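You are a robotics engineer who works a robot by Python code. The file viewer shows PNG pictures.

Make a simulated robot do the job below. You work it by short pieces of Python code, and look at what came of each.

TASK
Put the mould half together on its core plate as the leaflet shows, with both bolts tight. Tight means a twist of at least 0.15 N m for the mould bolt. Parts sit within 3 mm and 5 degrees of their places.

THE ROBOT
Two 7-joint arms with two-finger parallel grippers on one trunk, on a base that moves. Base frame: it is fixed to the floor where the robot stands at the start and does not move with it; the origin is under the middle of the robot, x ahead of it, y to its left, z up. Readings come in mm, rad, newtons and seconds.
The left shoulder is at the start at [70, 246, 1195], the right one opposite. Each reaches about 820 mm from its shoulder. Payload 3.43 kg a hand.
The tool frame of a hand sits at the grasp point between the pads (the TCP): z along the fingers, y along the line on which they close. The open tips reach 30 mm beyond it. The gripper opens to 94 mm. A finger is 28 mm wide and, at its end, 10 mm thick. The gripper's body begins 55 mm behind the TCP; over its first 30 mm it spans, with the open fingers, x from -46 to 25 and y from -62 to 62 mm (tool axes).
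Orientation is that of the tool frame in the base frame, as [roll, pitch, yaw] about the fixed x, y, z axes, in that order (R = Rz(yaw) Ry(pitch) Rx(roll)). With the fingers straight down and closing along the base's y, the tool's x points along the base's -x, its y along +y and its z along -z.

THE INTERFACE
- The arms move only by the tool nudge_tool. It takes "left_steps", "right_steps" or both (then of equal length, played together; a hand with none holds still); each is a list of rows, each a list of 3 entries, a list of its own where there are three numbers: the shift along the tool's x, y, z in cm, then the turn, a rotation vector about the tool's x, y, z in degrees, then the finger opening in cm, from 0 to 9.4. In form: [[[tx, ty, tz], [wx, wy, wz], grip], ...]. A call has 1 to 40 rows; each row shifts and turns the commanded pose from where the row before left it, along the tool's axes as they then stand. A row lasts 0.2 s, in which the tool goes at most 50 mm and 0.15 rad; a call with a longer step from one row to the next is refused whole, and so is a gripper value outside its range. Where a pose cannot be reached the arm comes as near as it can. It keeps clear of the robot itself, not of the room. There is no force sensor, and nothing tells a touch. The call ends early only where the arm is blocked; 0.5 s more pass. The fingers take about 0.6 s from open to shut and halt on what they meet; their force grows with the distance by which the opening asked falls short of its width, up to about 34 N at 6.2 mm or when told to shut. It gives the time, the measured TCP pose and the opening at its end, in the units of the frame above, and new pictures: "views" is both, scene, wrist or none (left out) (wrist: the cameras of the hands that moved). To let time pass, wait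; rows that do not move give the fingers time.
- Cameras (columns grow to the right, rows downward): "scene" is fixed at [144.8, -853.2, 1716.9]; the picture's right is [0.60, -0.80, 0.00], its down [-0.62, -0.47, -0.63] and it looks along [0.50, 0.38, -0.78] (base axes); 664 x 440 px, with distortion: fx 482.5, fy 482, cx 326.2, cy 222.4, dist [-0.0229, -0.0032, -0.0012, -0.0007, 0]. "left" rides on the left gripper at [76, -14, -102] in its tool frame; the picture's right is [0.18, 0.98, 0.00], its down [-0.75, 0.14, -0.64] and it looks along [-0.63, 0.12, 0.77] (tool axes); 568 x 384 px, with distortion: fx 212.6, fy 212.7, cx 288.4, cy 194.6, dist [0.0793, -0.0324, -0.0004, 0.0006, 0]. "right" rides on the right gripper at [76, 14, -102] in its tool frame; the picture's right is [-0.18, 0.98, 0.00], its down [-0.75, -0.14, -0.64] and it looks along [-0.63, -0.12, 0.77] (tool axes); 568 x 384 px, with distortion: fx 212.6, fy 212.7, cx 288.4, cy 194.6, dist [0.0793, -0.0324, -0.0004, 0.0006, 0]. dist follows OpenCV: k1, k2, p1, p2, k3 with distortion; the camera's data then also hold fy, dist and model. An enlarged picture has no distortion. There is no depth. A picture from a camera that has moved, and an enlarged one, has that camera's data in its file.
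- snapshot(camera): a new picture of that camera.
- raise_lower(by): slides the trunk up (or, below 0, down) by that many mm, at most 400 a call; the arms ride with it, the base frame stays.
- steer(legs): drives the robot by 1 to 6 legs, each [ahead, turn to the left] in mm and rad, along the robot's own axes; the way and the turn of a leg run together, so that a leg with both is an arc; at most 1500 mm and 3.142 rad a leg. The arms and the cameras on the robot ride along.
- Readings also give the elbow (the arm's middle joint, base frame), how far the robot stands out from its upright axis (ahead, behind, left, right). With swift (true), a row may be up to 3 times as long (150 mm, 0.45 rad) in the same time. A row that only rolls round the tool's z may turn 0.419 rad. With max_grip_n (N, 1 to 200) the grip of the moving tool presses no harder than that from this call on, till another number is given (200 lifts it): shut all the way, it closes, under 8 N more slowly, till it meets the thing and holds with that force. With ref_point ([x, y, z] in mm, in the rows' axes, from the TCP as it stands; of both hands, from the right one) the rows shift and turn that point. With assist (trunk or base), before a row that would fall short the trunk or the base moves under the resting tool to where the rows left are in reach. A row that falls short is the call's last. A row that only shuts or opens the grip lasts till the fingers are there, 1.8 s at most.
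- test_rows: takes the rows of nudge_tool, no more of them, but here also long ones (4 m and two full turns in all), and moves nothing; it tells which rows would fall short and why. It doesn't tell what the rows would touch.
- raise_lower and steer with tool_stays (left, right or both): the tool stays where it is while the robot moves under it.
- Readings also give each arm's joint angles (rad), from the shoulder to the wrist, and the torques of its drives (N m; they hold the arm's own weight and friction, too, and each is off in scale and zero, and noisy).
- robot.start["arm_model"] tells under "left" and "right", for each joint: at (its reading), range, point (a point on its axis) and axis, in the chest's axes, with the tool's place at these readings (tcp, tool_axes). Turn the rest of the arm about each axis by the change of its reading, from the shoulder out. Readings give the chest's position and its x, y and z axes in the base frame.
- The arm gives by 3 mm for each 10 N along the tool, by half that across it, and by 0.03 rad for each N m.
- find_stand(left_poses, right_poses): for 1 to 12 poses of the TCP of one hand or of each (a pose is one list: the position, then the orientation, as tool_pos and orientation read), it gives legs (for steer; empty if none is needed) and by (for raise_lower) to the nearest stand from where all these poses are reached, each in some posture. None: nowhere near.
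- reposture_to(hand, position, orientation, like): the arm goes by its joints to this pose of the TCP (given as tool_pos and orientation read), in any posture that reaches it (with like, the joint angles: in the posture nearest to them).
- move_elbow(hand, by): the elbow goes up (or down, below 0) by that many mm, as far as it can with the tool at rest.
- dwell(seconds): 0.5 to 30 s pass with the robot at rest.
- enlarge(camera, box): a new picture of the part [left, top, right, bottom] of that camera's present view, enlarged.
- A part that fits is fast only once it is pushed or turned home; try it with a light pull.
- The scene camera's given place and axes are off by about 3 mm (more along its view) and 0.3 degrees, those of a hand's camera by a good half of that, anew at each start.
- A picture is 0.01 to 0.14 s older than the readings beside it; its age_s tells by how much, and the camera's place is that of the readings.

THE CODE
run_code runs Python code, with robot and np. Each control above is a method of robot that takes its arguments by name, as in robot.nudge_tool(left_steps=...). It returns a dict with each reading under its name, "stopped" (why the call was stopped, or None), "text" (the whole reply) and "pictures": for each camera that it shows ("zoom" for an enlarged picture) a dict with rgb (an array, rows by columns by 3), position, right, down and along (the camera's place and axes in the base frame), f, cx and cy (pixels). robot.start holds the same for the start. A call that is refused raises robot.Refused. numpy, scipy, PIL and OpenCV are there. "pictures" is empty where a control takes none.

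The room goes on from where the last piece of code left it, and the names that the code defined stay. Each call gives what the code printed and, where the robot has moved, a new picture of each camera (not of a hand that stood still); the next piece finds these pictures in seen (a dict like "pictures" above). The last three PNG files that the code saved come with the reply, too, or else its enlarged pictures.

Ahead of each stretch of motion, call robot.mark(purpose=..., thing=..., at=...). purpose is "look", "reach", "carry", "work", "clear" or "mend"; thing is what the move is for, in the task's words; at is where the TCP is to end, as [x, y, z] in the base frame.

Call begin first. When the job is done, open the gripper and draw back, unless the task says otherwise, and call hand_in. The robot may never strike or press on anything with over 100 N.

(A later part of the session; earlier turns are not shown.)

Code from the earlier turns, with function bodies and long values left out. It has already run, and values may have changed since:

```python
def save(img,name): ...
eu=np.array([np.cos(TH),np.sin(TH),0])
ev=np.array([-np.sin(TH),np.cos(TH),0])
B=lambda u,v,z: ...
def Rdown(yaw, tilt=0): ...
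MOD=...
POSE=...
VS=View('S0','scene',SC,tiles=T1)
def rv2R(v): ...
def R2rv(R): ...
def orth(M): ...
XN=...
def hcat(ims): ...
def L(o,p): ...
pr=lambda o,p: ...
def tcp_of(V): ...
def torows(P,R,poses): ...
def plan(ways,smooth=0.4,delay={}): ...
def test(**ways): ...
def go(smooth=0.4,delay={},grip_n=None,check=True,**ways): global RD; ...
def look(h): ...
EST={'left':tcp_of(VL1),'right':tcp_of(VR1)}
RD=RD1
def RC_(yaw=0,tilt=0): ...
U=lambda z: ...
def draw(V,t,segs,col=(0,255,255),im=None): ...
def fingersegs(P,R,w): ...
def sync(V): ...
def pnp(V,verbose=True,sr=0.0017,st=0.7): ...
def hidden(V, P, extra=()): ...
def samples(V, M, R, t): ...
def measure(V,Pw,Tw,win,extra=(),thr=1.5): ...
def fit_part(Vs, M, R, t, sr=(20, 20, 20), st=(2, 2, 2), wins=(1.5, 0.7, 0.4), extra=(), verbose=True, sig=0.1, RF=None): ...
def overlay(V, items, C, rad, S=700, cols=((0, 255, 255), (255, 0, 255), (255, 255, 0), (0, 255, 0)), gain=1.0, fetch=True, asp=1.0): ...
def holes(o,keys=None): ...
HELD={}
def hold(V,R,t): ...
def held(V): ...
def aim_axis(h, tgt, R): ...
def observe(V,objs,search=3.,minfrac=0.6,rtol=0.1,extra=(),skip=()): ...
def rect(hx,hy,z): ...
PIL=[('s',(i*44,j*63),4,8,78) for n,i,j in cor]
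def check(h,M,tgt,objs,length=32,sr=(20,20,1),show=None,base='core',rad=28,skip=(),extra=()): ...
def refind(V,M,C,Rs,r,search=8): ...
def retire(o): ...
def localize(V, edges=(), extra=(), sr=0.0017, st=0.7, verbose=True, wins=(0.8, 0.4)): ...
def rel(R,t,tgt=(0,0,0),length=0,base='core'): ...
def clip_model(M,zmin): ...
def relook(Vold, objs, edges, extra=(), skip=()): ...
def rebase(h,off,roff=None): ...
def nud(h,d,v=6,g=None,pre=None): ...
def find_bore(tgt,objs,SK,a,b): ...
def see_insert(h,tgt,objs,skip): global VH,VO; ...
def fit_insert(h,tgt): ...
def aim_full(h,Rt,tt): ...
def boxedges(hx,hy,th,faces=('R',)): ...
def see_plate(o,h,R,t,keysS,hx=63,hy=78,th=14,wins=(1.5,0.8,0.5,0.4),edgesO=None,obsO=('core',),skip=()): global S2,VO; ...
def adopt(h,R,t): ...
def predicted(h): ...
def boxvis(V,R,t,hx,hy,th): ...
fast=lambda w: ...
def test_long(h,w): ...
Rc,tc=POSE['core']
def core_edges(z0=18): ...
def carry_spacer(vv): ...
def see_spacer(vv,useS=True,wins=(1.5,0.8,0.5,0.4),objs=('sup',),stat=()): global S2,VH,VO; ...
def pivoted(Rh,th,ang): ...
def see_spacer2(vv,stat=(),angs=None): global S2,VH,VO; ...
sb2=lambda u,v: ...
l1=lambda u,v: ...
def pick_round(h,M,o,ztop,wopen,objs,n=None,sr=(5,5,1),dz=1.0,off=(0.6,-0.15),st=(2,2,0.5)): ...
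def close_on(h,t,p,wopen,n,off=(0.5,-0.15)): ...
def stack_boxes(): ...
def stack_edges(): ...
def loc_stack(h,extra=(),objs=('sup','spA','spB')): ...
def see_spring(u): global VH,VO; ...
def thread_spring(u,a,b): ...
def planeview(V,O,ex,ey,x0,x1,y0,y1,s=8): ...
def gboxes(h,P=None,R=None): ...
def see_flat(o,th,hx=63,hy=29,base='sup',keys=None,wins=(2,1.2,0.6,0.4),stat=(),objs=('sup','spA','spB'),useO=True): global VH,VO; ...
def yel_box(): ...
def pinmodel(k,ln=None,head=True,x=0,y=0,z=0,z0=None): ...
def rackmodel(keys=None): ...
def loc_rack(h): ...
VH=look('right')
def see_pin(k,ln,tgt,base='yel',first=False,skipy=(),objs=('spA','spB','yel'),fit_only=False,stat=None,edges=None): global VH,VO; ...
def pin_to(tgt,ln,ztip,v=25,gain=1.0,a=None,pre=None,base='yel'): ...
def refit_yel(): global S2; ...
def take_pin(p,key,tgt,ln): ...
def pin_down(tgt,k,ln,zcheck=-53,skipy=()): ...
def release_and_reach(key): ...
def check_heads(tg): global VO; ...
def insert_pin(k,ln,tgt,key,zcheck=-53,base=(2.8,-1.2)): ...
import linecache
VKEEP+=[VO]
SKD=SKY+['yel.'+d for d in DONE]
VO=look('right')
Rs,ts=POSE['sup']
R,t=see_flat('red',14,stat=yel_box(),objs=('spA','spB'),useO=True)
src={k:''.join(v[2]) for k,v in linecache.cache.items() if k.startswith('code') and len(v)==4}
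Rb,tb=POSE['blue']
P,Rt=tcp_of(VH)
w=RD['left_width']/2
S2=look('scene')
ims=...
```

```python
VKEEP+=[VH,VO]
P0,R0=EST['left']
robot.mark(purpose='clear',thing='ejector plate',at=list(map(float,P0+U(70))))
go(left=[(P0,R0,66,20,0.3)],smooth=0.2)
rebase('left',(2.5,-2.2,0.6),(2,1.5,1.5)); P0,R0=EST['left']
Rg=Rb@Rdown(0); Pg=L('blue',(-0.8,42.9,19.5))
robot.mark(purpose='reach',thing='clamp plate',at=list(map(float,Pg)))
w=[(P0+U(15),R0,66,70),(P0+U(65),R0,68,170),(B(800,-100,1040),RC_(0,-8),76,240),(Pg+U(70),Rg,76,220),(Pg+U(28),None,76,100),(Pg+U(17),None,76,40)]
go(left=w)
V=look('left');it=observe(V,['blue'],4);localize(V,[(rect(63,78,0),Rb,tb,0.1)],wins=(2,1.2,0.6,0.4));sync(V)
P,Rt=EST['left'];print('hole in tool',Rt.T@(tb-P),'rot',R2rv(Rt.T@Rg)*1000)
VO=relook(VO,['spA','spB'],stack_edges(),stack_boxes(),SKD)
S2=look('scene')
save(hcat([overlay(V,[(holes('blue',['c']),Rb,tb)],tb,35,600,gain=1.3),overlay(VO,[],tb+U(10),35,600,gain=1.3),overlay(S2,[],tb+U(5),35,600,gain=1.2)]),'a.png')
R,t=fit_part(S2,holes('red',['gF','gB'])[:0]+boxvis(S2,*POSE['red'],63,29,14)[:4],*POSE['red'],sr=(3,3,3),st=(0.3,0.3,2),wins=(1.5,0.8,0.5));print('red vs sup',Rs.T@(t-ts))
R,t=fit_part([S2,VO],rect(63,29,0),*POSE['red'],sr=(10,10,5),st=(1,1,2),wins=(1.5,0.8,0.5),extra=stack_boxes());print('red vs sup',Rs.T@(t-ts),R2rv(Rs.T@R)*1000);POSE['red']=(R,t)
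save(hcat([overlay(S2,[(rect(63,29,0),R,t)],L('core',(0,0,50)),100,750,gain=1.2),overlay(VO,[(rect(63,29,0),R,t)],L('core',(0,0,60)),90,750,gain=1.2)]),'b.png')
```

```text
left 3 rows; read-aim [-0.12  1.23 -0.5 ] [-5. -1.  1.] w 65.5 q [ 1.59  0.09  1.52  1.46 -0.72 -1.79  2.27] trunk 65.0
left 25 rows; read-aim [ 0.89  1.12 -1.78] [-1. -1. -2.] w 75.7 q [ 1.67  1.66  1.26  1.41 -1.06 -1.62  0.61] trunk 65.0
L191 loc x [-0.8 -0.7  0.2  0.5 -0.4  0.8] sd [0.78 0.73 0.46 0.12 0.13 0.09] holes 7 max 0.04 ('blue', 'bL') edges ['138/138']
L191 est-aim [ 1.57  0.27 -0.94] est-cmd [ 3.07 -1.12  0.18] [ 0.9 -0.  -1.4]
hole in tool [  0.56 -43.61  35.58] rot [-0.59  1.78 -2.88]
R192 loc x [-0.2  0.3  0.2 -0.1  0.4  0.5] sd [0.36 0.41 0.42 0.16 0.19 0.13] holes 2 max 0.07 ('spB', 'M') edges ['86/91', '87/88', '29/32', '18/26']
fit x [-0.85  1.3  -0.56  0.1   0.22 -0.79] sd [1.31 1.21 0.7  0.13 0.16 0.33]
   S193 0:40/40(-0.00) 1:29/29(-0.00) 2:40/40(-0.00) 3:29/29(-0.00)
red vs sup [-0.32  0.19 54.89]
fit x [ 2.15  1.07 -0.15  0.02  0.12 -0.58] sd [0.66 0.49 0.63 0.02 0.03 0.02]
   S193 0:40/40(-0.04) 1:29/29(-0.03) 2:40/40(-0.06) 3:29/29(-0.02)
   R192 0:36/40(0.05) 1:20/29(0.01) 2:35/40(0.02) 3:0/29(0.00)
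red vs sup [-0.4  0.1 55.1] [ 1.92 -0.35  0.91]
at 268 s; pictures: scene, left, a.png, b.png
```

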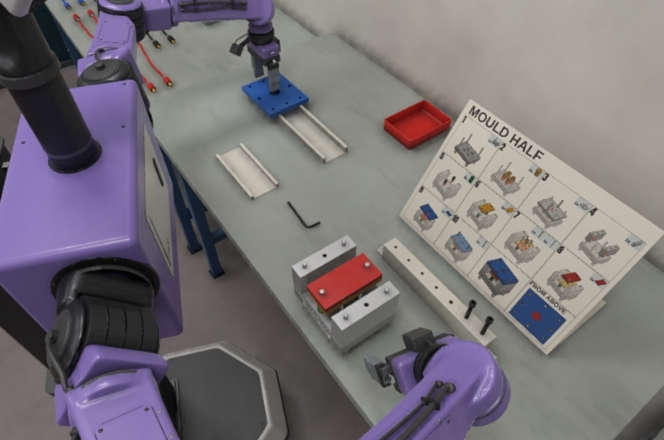

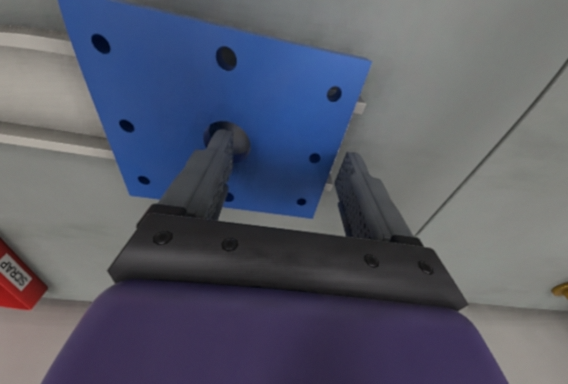

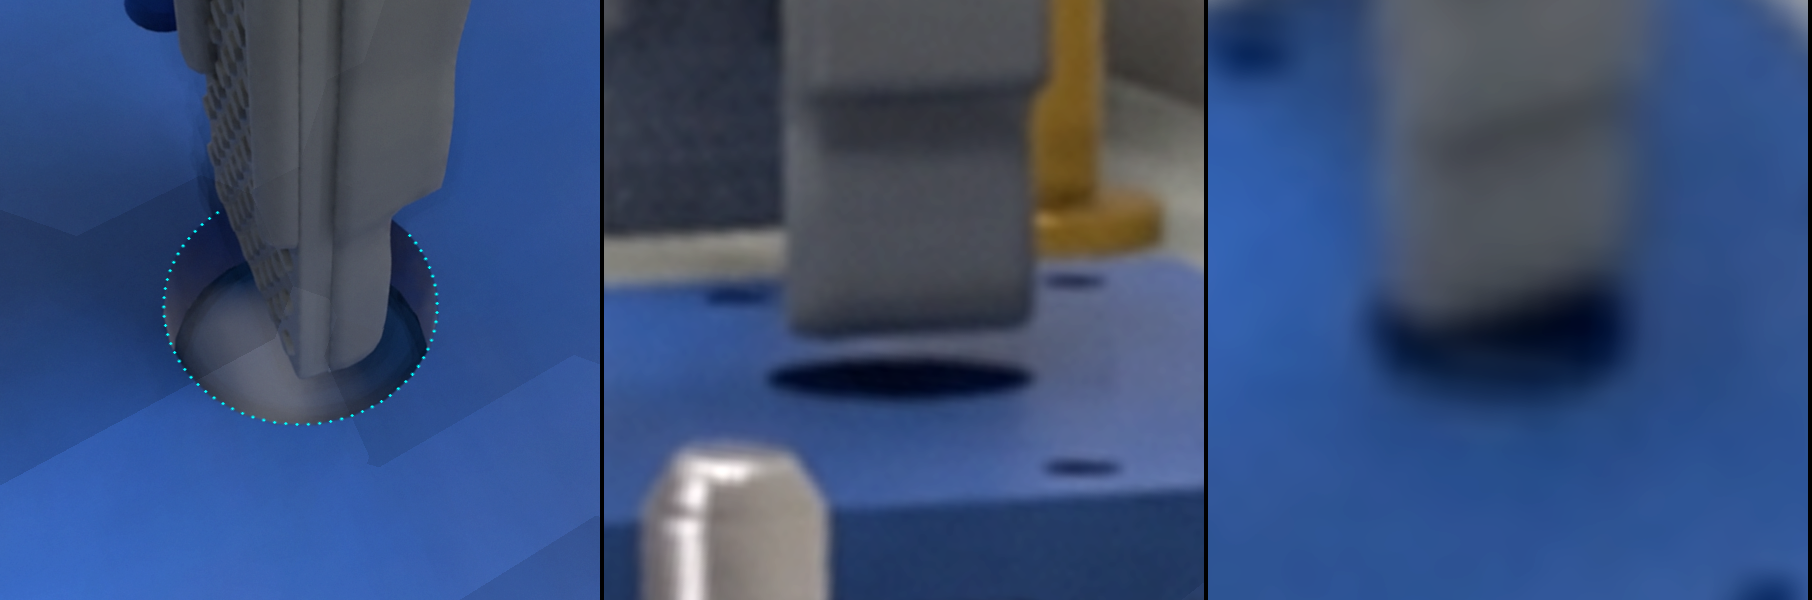

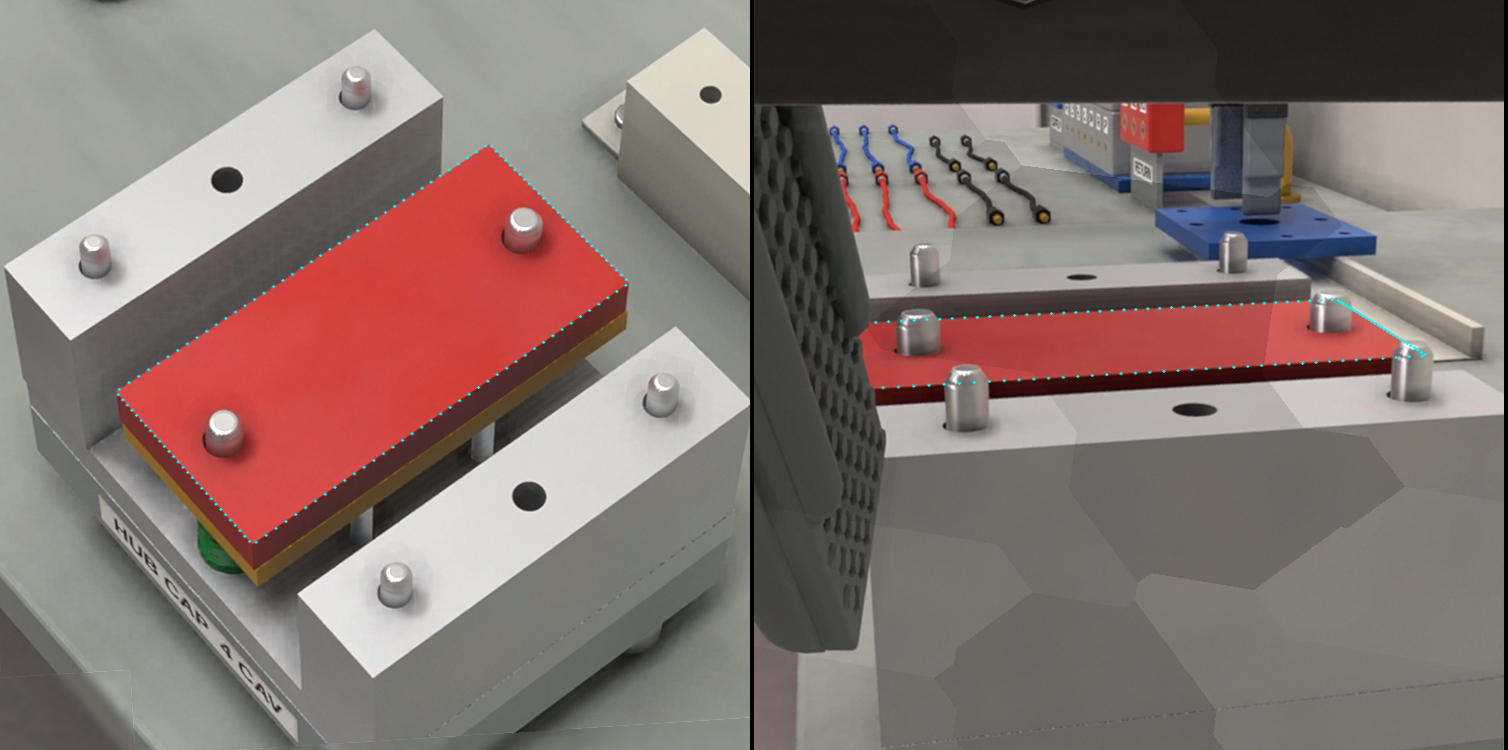

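```python
P,Rt=EST['left']
Pg=tb-Rg@np.array([-1.0,-43.2,27.0])
go(left=[(Pg+U(6),Rg,76,12),(Pg,None,76,10)],smooth=0.2)
V=look('left');it=observe(V,['blue'],3);localize(V,[(rect(63,78,0),Rb,tb,0.1)],wins=(2,1.2,0.6,0.4));sync(V)
P,Rt=EST['left'];print('hole in tool',Rt.T@(tb-P),'rot',R2rv(Rt.T@Rg)*1000,RD['left_joint torques'])
VO=relook(VO,['spA','spB'],stack_edges(),stack_boxes(),SKD)
save(hcat([overlay(V,[(holes('blue',['c']),Rb,tb)],tb,35,600,gain=1.3),overlay(VO,[],tb+U(10),35,600,gain=1.3)]),'a.png')
```

```text
left 6 rows; read-aim [ 0.39  0.97 -0.78] [-2. -0. -4.] w 75.7 q [ 1.66  1.65  1.24  1.41 -1.07 -1.58  0.59] trunk 65.0
L194 loc x [-0.  -0.3  0.4  0.  -0.3  0.3] sd [0.86 0.76 0.47 0.12 0.13 0.09] holes 8 max 0.04 ('blue', 'gB') edges ['109/109']
L194 est-aim [ 0.14  0.01 -0.  ] est-cmd [ 3.21 -1.09  0.18] [-0.6 -1.5 -4.8]
hole in tool [ -0.97 -43.22  27.04] rot [-1.02  1.83 -3.46] [8.41, -1.22, 6.77, -1.71, 0.12, 0.0, -0.22]
R195 loc x [0.2 0.  0.1 0.  0.1 0. ] sd [0.35 0.41 0.42 0.16 0.19 0.13] holes 2 max 0.04 ('spB', 'M') edges ['87/91', '87/89', '29/32', '19/26']
at 270 s; pictures: scene, left, a.png
```

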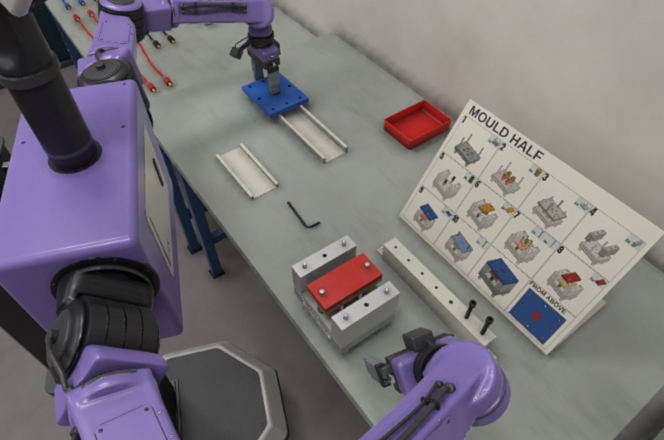

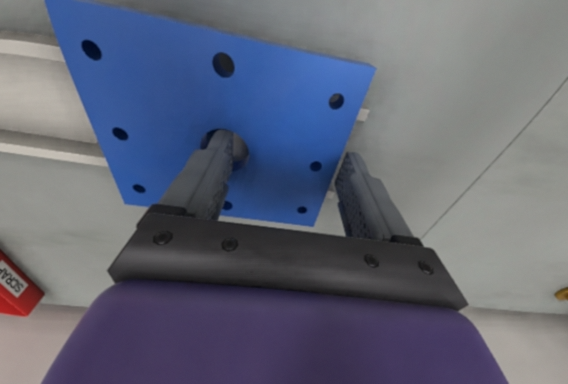

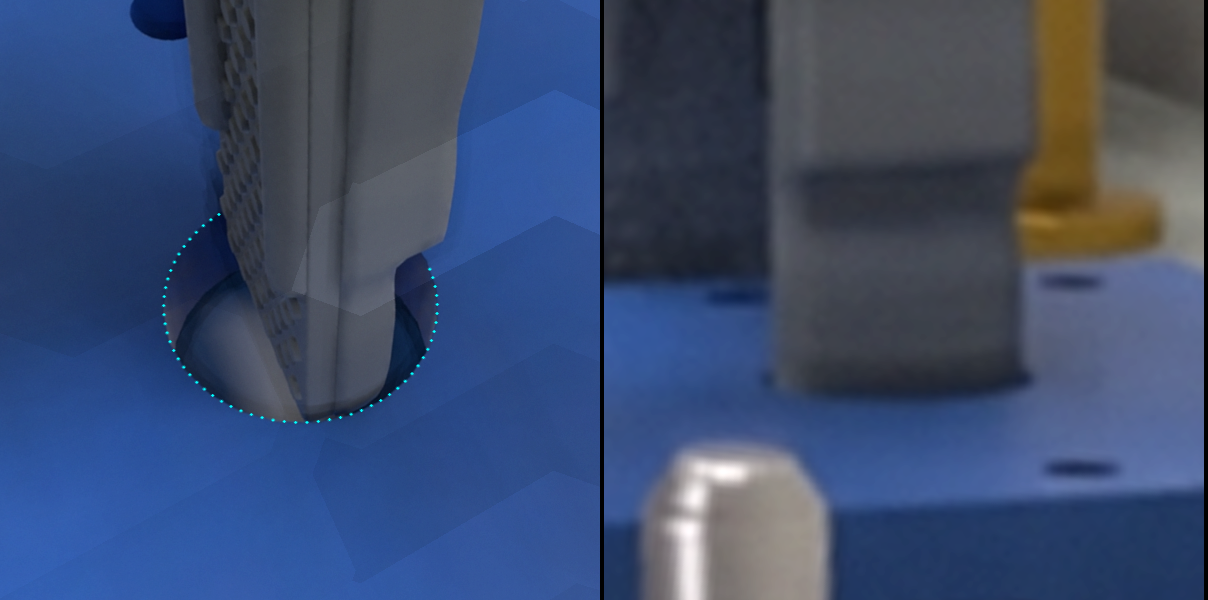

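```python
Pg=tb-Rg@np.array([-1.0,-43.1,18.5])
go(left=[(Pg,Rg,76,16),(Pg,None,0,20,0.6)],smooth=0.2,grip_n=200)
V=look('left');observe(V,['blue'],3);localize(V,[(rect(63,78,0),Rb,tb,0.1)],wins=(2,1.2,0.6,0.4));sync(V)
R,t=fit_part(V,holes('blue')+rect(63,78,0),Rb,tb,sr=(10,10,10),st=(2,2,2),wins=(1.5,0.8,0.5,0.4),verbose=False);hold(V,R,t);retire('blue')
print(RD['left_joint torques'])
assert 64<RD['left_width']<74
rebase('left',(3,-1.2,0.2),(0,-1,-3))
P0,R0=EST['left']
robot.mark(purpose='carry',thing='clamp plate',at=list(map(float,L('core',(0,43,104)))))
go(left=[(P0+U(25),R0,0,35)])
V=look('left');R,t=held(V);R,t=fit_part(V,holes('blue')+rect(63,78,0),R,t,sr=(40,40,40),st=(3,3,3),wins=(3,2,1,0.6,0.4),verbose=False);hold(V,R,t);print('lean',Rb.T@R[:,2]*1000,Rb.T@(t-tb));print(RD['left_joint torques'])
save(hcat([overlay(V,[(holes('blue')+rect(63,78,0),R,t)],t,95,700,gain=1.3),overlay(relook(VO,['spA','spB'],stack_edges(),stack_boxes(),SKD),[],t,100,700,gain=1.3)]),'a.png')
```

```text
left 7 rows; read-aim [-0.38 -0.13  2.12] [ 2. -0.  3.] w 61.8 q [ 1.65  1.64  1.23  1.4  -1.07 -1.56  0.59] trunk 65.0
L196 loc x [-0.3  1.8  1.8  1.   3.9 -0.1] sd [1.17 1.24 0.66 0.18 0.22 0.15] holes 2 max 0.06 ('blue', 'hBL') edges ['103/103']
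L196 est-aim [1.03 3.71 2.43] est-cmd [4.25 2.62 2.61] [ 2.9 -2.6 -1.3]
held left [ -0.95 -47.19  20.71] axis in tool [   -0.3     0.7 -1000. ]
[8.2, -1.21, 6.48, -0.84, 0.07, 0.49, -0.06]
Traceback (most recent call last):
  File "code121", line 6, in <module>
    assert 64<RD['left_width']<74
           ^^^^^^^^^^^^^^^^^^^^^^
AssertionError
at 272 s; pictures: scene, left, 2100_zoom.png, 2101_zoom.png, 2102_zoom.png
```

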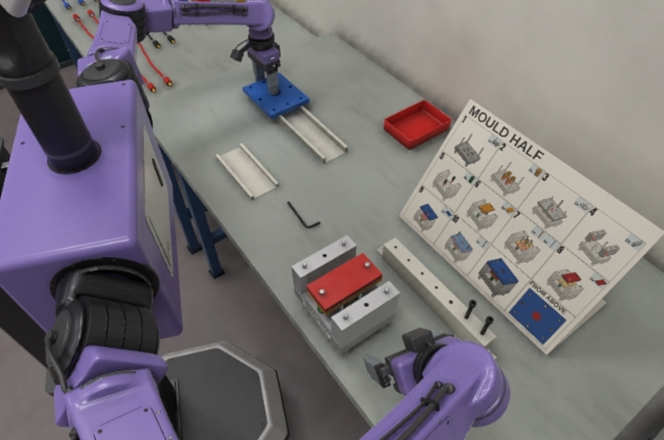

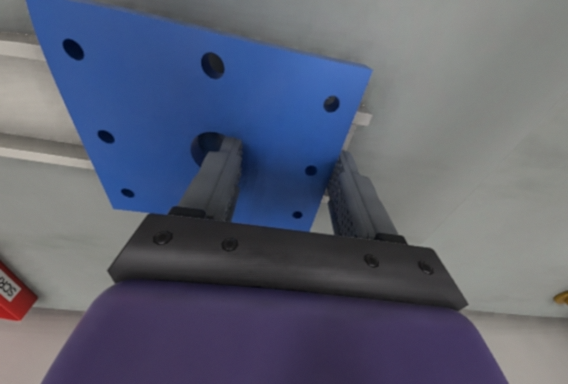

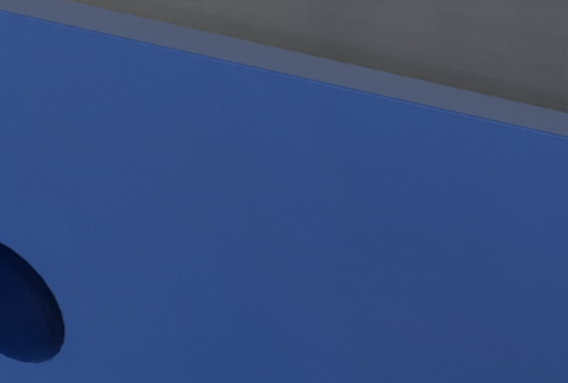

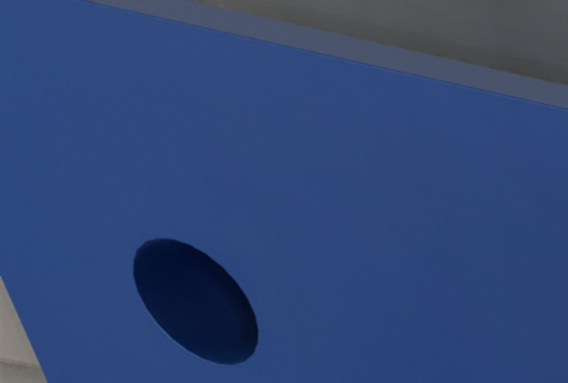

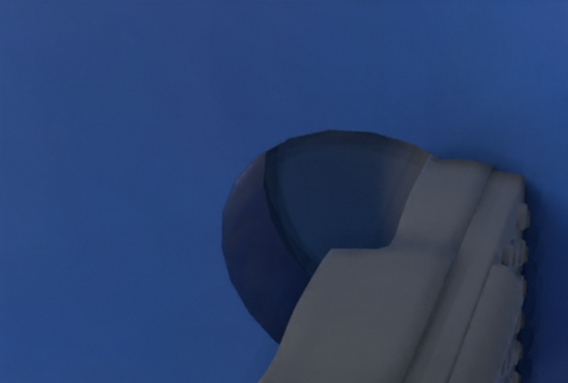

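```python
VO=relook(VO,['spA','spB'],stack_edges(),stack_boxes(),SKD);S2=look('scene')
R,t=held(V)
save(hcat([overlay(V,[(holes('blue',['c']),R,t)],t,35,600,gain=1.4),overlay(V,[(rect(63,78,0),R,t)],t+R@np.array([0,78,0]),35,600,gain=1.4),overlay(VO,[],tb+U(10),50,600,gain=1.3)]),'a.png')
R2,t2=fit_part([S2,VO],{S2.name:holes('blue',['hFR','bR','hBR','gF','gB'])+boxvis(S2,Rb,tb,63,78,14),VO.name:boxvis(VO,Rb,tb,63,78,14)},Rb,L('blue',(0,-4,0)),sr=(10,10,10),st=(2,3,2),wins=(3,2,1,0.6),extra=gboxes('left'));print(Rb.T@(t2-tb),R2rv(Rb.T@R2)*1000)
save(overlay(S2,[(holes('blue')+boxvis(S2,R2,t2,63,78,14),R2,t2)],tb,120,800),'b.png')
```

```text
R197 loc x [-0.1  0.4  0.  -0.4  0.1  0. ] sd [0.34 0.41 0.41 0.16 0.18 0.13] holes 2 max 0.12 ('spB', 'M') edges ['87/92', '90/91', '32/32', '16/23']
fit x [-0.59 -0.01  3.82 -0.38 -0.55  0.37] sd [0.53 0.6  0.71 0.06 0.09 0.06]
   S198 0:33/34(-0.09) 1:34/34(-0.07) 2:34/34(-0.08) 3:38/43(-0.04) 4:42/43(-0.10) 5:40/40(0.05) 6:39/40(-0.05) 7:27/40(-0.03) 8:39/40(-0.03) 9:31/40(0.12) 10:40/40(-0.02) 11:6/7(0.10) 12:0/7(0.28) 13:7/7(-0.14)
   R197 0:31/40(-0.01) 1:16/40(-0.26) 2:6/40(0.36) 3:12/40(0.23) 4:32/40(0.03) 5:5/40(-0.49) 6:1/7(-0.38) 7:0/7(-0.39) 8:0/7(-0.87)
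[-0.38 -4.55  0.37] [-0.59 -0.01  3.82]
at 272 s; pictures: a.png, b.png
```

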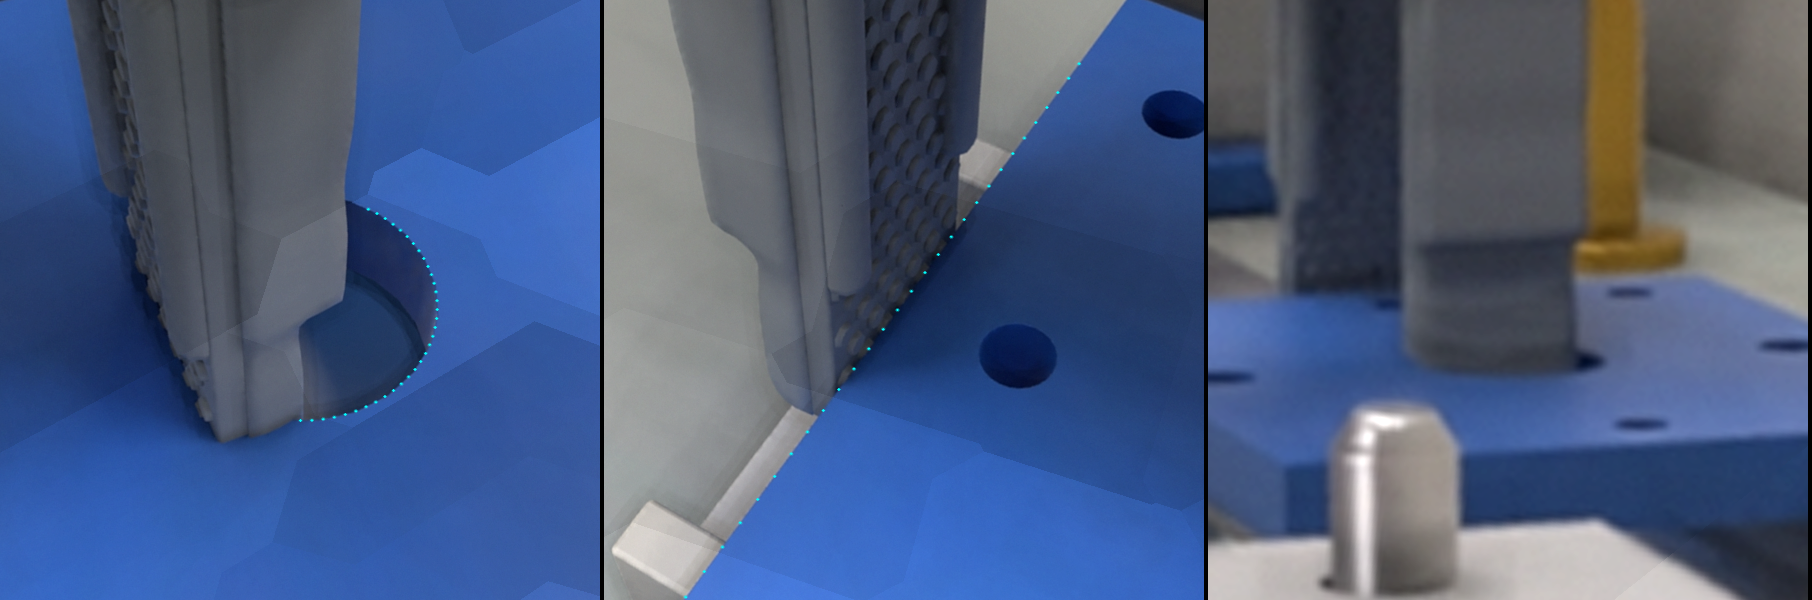

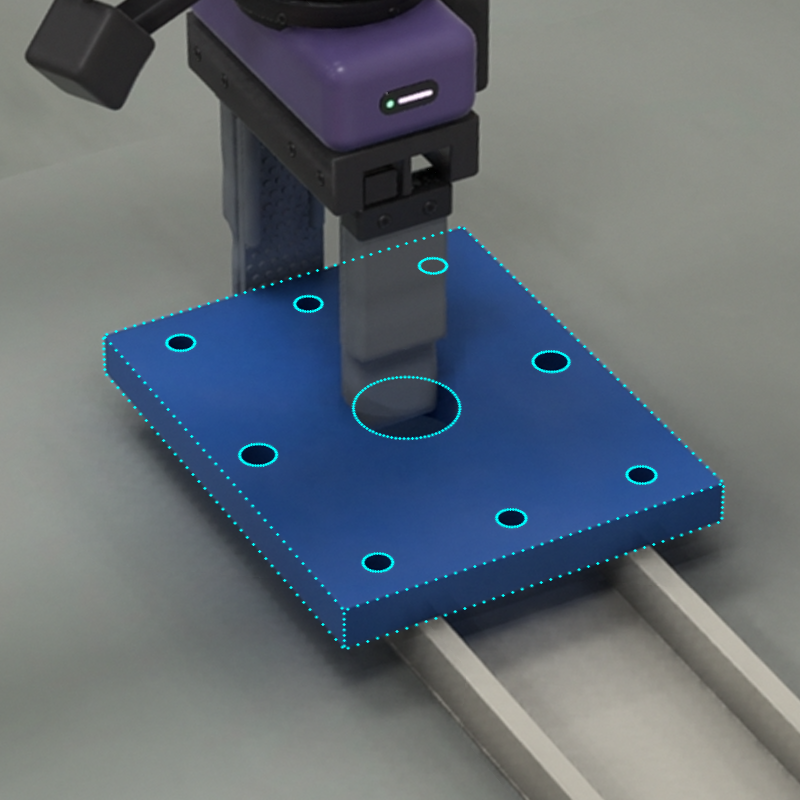

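```python
V.R,V.t=V.Rp.copy(),V.tp.copy()
POSE['blue_0']=(R2,t2)
rebase('left',(3,-1.2,0.8),(0,-1,-1))
P0,R0=EST['left']
robot.mark(purpose='carry',thing='clamp plate',at=list(map(float,L('core',(0,47,105)))))
go(left=[(P0+U(25),R0,0,35)])
V=look('left');R,t=held(V);R,t=fit_part(V,holes('blue',[k for k in MOD['blue'] if k!='c'])+rect(63,78,0),R,t,sr=(40,40,40),st=(3,3,3),wins=(3,2,1,0.6,0.4));hold(V,R,t);print('lean',Rb.T@R[:,2]*1000,Rb.T@(t-tb));print(RD['left_joint torques'])
VO=relook(VO,['spA','spB'],stack_edges(),stack_boxes(),SKD)
save(hcat([overlay(V,[(holes('blue')+rect(63,78,0),R,t)],t,95,700,gain=1.3),overlay(VO,[],t,100,700,gain=1.3)]),'a.png')
```

```text
left 6 rows; read-aim [ 0.95 -1.03 -0.31] [0. 4. 1.] w 61.7 q [ 1.68  1.66  1.27  1.42 -1.05 -1.67  0.64] trunk 65.0
fit x [-2.66 -0.48 -0.51 -0.03  0.06  0.07] sd [0.5  0.52 0.27 0.02 0.02 0.02]
   L199 0:28/34(0.15) 1:34/34(0.05) 2:34/34(0.08) 3:28/34(0.14) 4:33/33(0.13) 5:33/34(0.10) 6:30/43(0.15) 7:0/43(0.00) 8:34/40(-0.02) 9:0/40(0.00) 10:35/40(-0.02) 11:34/40(0.00)
held left [ -0.92 -47.13  20.64] axis in tool [    0.2     3.4 -1000. ]
lean [  4.96   4.37 999.98] [ 1.35 -5.18 23.38]
[12.71, -1.12, 9.87, -1.63, 0.29, -0.02, -0.13]
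R200 loc x [ 0.3 -0.8  0.1  1.  -0.2  0.1] sd [0.37 0.42 0.43 0.18 0.21 0.14] holes 2 max 0.09 ('spB', 'M') edges ['73/91', '86/87', '19/32', '14/24']
at 275 s; pictures: scene, left, a.png
```

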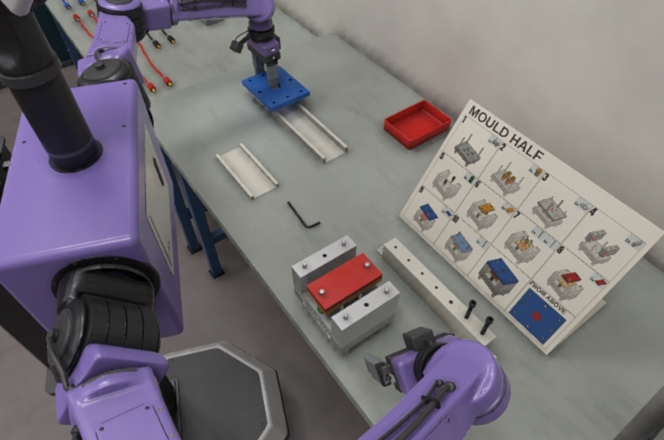

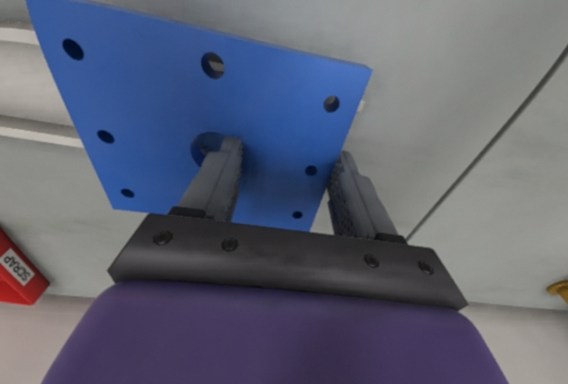

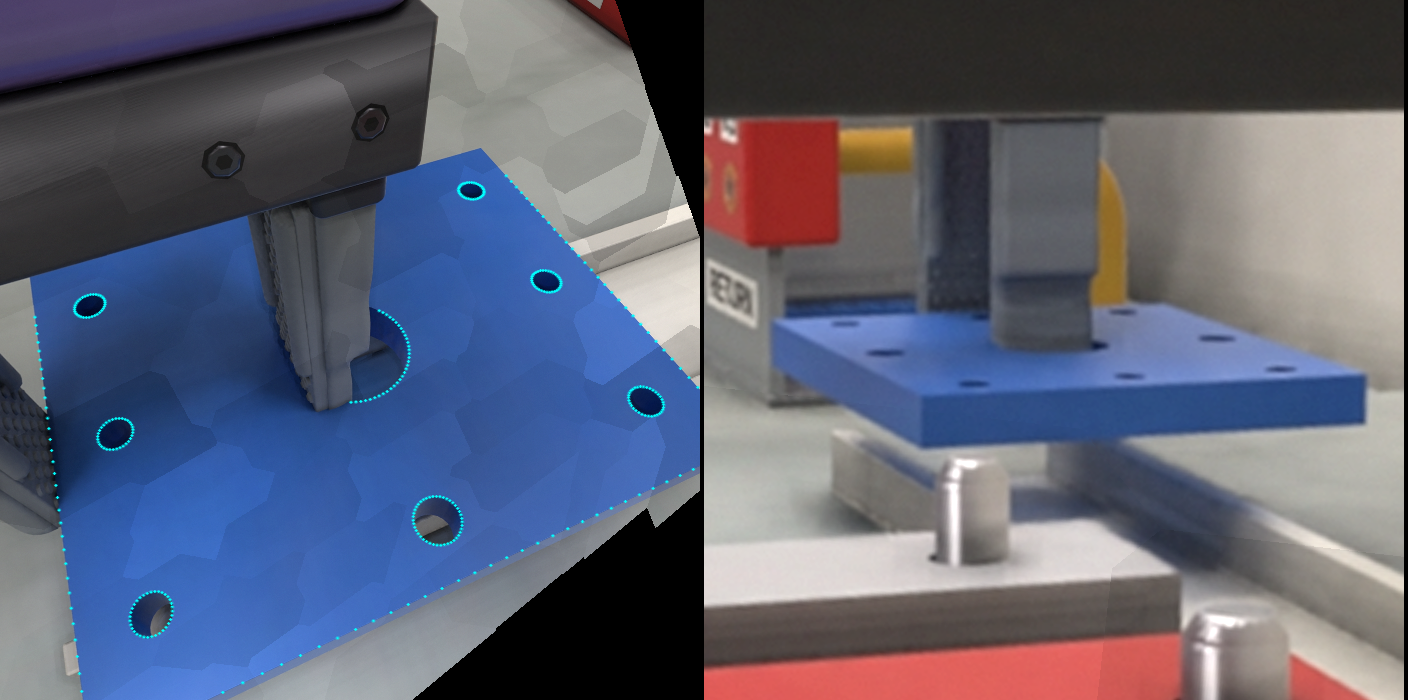

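```python
P0,R0=EST['left']
P,R=aim_full('left',Rc,L('core',(0,0,82+7+14)))
w=[(P0+U(30)-10*ev,R0,0,90),(B(860,60,P[2]+15),R,0,170),(P+U(25)+120*ev+25*eu,R,0,170),(P+U(25),R,0,130),(P,R,0,35)]
test(left=w)
go(left=w,smooth=0.6)
BK=[k for k in MOD['blue'] if k!='c']
def see_blue(wins=(3,2,1.2,0.6,0.4)):
    global VH,VO,S2
    VH=look('left');R,t=held(VH)
    R,t=fit_part(VH,holes('blue',BK)+rect(63,78,0),R,t,sr=(20,20,20),st=(2,2,2),wins=(2,1,0.6,0.4),verbose=False);hold(VH,R,t)
    box=[(R,t,(-63,-78,-14),(63,78,0))]
    Vo=VO; VO=look('right');VO.R,VO.t=Vo.R.copy(),Vo.t.copy();VO.Rp,VO.tp=VO.R.copy(),VO.t.copy()
    ex=gboxes('left')+stack_boxes()+box
    observe(VO,['spA','spB'],2,skip=SKD,extra=ex);localize(VO,stack_edges()[:3]+SIDE,ex,sr=0.001,st=0.6,wins=(1.5,0.8,0.5))
    S2=look('scene')
    Ms={S2.name:holes('blue',['hFR','bR','hBR','gF','hFL'])+boxvis(S2,R,t,63,78,14),VO.name:boxvis(VO,R,t,63,78,14)+holes('blue',['hFR','bR','hBR'])}
    R,t=fit_part([S2,VO],Ms,R,t,sr=(10,10,10),st=(2,2,2),extra=gboxes('left'),wins=wins,verbose=False)
    print('plate vs core',Rc.T@(t-tc),'rot mrad',R2rv(Rc.T@R)*1000,'torques',RD['left_joint torques']);adopt('left',R,t)
    P,Rt=EST['left'];VH.R,VH.t=Rt@XN['left'][0],P+Rt@XN['left'][1]
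    PT=[('c',(i*44,j*63,82),2.3,'all') for i in(-1,1) for j in(-1,1)]+[('c',(i*44,j*63,79),3.92,'all') for i in(-1,1) for j in(-1,1)]
    save(hcat([overlay(S2,[(Ms[S2.name],R,t)],t-U(15),110,700,fetch=False),overlay(VO,[(Ms[VO.name],R,t),(PIL,Rc,tc)],t-U(20),100,800,fetch=False,asp=0.875)]),'a.png')
    save(hcat([overlay(VH,[(holes('blue',[k]),R,t),(PT,Rc,tc)],t+R@np.array(MOD['blue'][k][0],float)-U(5),12,450,gain=1.5) for k in('hFL','gF')]),'b.png')
    return R,t
SIDE=[([('l',(-63,-15,0),(-63,-15,-55)),('l',(63,-15,0),(63,-15,-55))],*POSE[o],0.1) for o in('spA','spB') if (Rc.T@(POSE[o][1]-tc))[1]<0]
R,t=see_blue()
```

```text
30 rows: every row is in reach
left 31 rows; read-aim [ 0.74  0.33 -0.41] [2. 0. 4.] w 61.7 q [ 1.76  0.21  1.49  1.78 -0.83 -1.81  2.49] trunk 62.0
held left [ -1.03 -47.14  20.63] axis in tool [   -0.4     3.3 -1000. ]
R202 loc x [ 0.4 -0.1  0.1 -0.6 -0.6 -0.3] sd [0.87 0.91 0.78 0.23 0.25 0.22] holes 1 max 0.11 ('spB', 'M') edges ['0/0', '79/88', '12/16', '40/41']
plate vs core [  0.76   0.2  103.57] rot mrad [2.92 2.4  4.17] torques [22.53, 1.62, 9.86, -3.85, 0.07, -0.01, -0.28]
est-cmd [ 2.87 -0.78  1.05] [ 3.2 -0.1  2.5]
at 282 s; pictures: scene, left, a.png, b.png
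```

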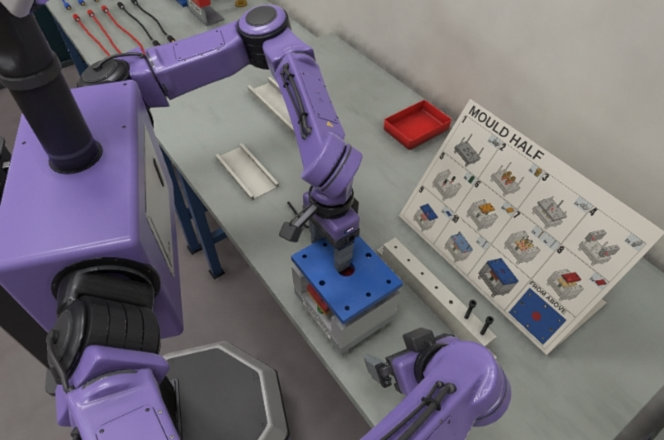

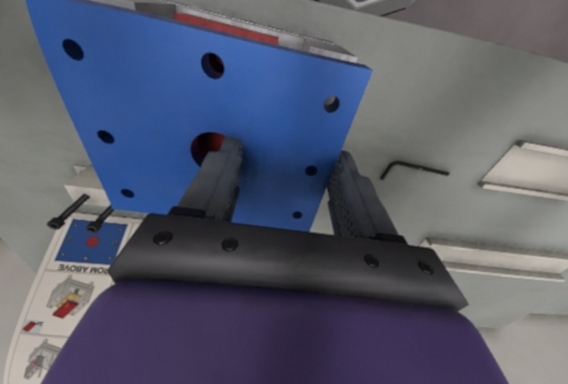

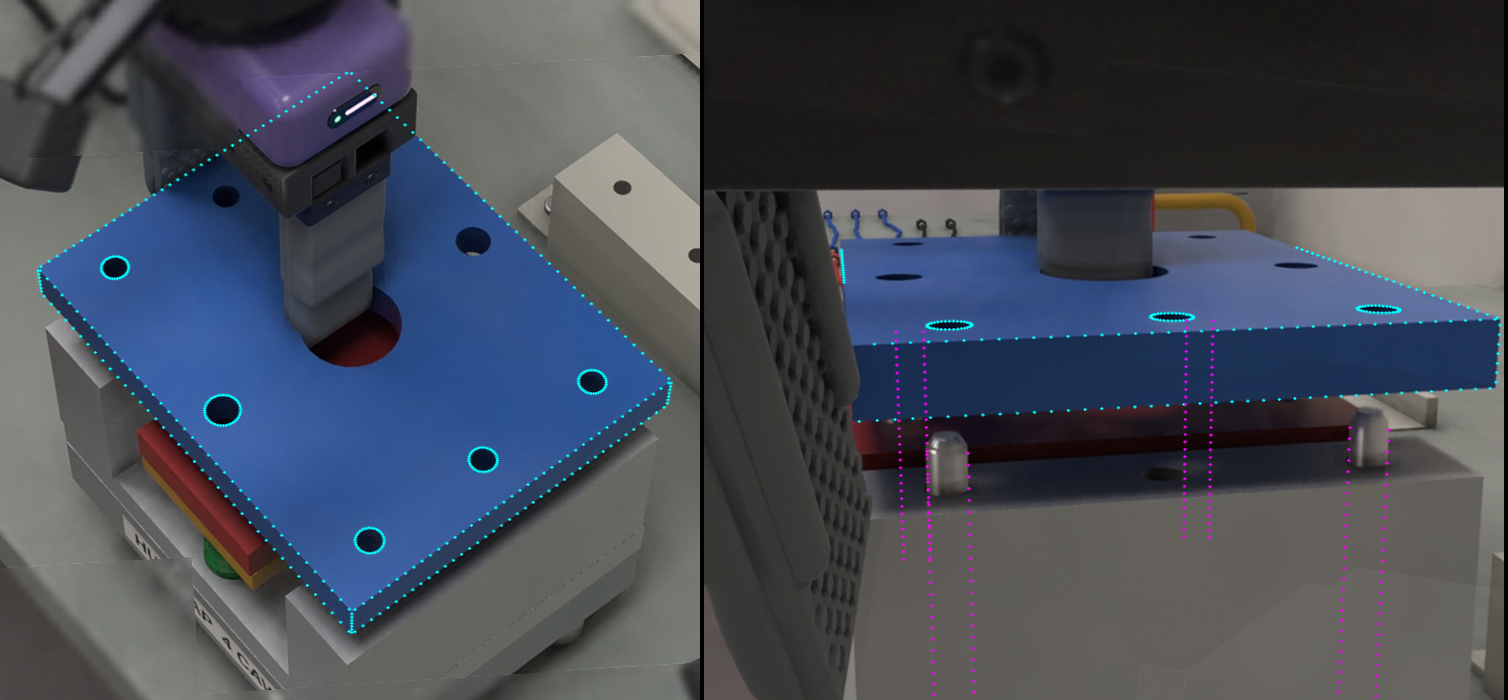

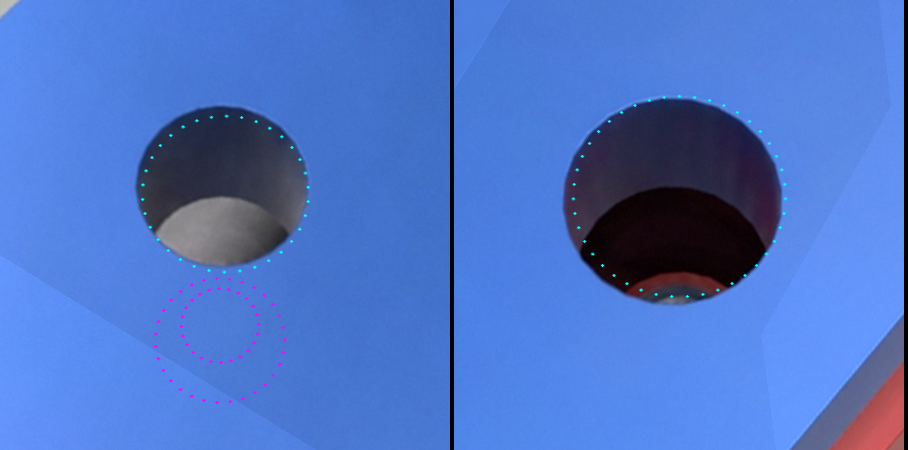

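```python
P,R=aim_full('left',Rc,L('core',(0.1,0.1,77.8+14)))
go(left=[(P+U(7),R,0,12),(P,R,0,8)],smooth=0.2)
R,t=see_blue()
```

```text
left 8 rows; read-aim [-0.41  0.72 -0.09] [ 1.  1. -4.] w 61.7 q [ 1.74  0.21  1.48  1.78 -0.86 -1.79  2.48] trunk 62.0
held left [ -1.02 -47.13  20.65] axis in tool [   -0.2     3.6 -1000. ]
R205 loc x [-0.1  0.  -0.3 -0.  -0.1  0. ] sd [0.9  0.91 0.85 0.22 0.24 0.22] holes 0 max 0.00  edges ['0/0', '48/48', '2/3', '40/41']
plate vs core [-0.2  -0.19 92.4 ] rot mrad [ 0.95  0.03 -4.6 ] torques [21.51, 1.35, 10.1, -3.17, -0.04, 0.23, -0.13]
est-cmd [ 2.68 -1.03  1.73] [ 4.6 -0.4 -1.9]
at 284 s; pictures: scene, left, a.png, b.png
```

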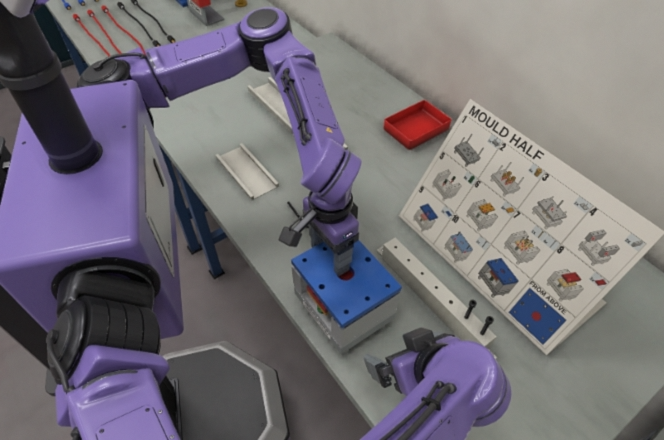

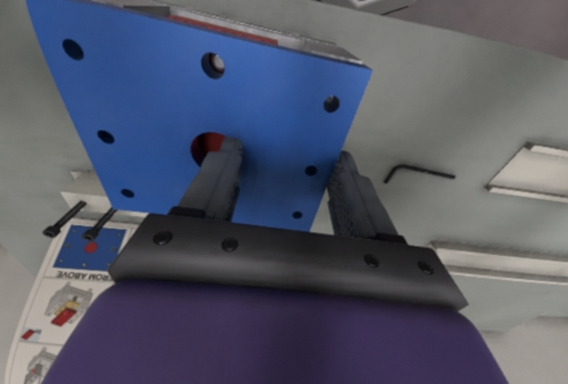

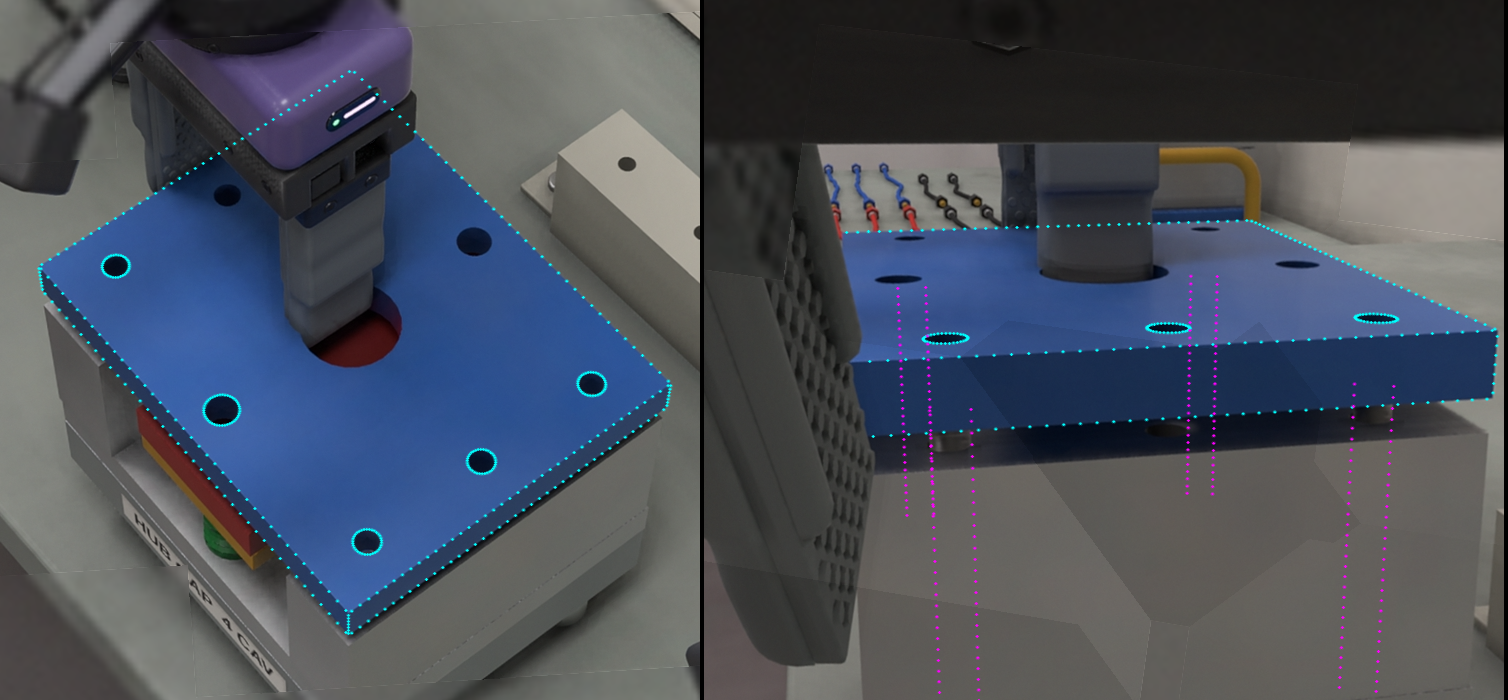

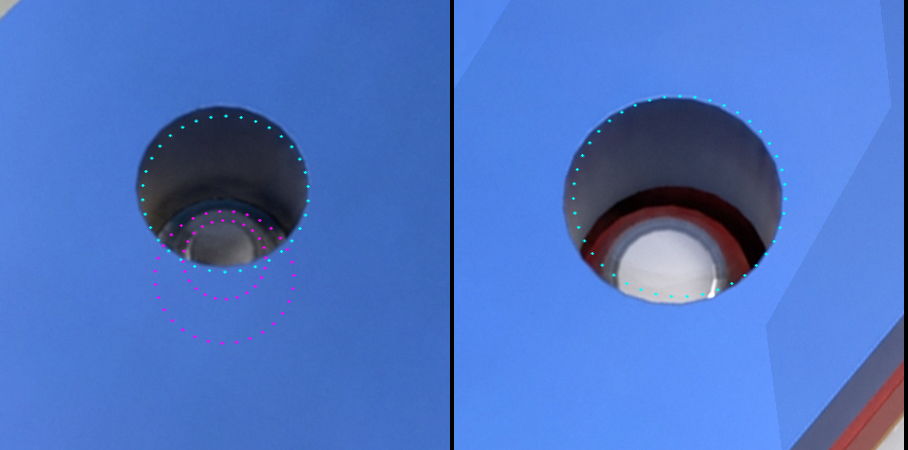

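```python
P0,R0=EST['left'];P,R=aim_full('left',Rc,L('core',(0,0,83.3)))
R=rv2R(0.5*R2rv(R@R0.T))@R0; P=L('core',(0,0,83.3))-R@HELD['left'][1]
go(left=[(P,R,0,10)],smooth=0.3)
R,t=see_blue()
```

```text
left 7 rows; read-aim [ 0.03 -0.35  1.35] [-3.  0. -2.] w 61.7 q [ 1.71  0.21  1.48  1.79 -0.9  -1.79  2.48] trunk 62.0
held left [ -1.01 -47.21  20.61] axis in tool [   -1.      1.6 -1000. ]
R208 loc x [-0.2  0.3 -0.3 -0.3  0.1  0.2] sd [0.92 0.91 0.86 0.23 0.25 0.22] holes 0 max 0.00  edges ['0/0', '39/39', '0/0', '40/41']
plate vs core [-0.27 -0.45 85.12] rot mrad [-0.09 -0.89 -4.07] torques [20.38, 0.54, 8.96, -3.71, 0.13, 0.03, -0.2]
est-cmd [ 2.4  -1.23  3.39] [ 1.6 -1.2 -4.1]
at 286 s; pictures: scene, left, a.png, b.png
```

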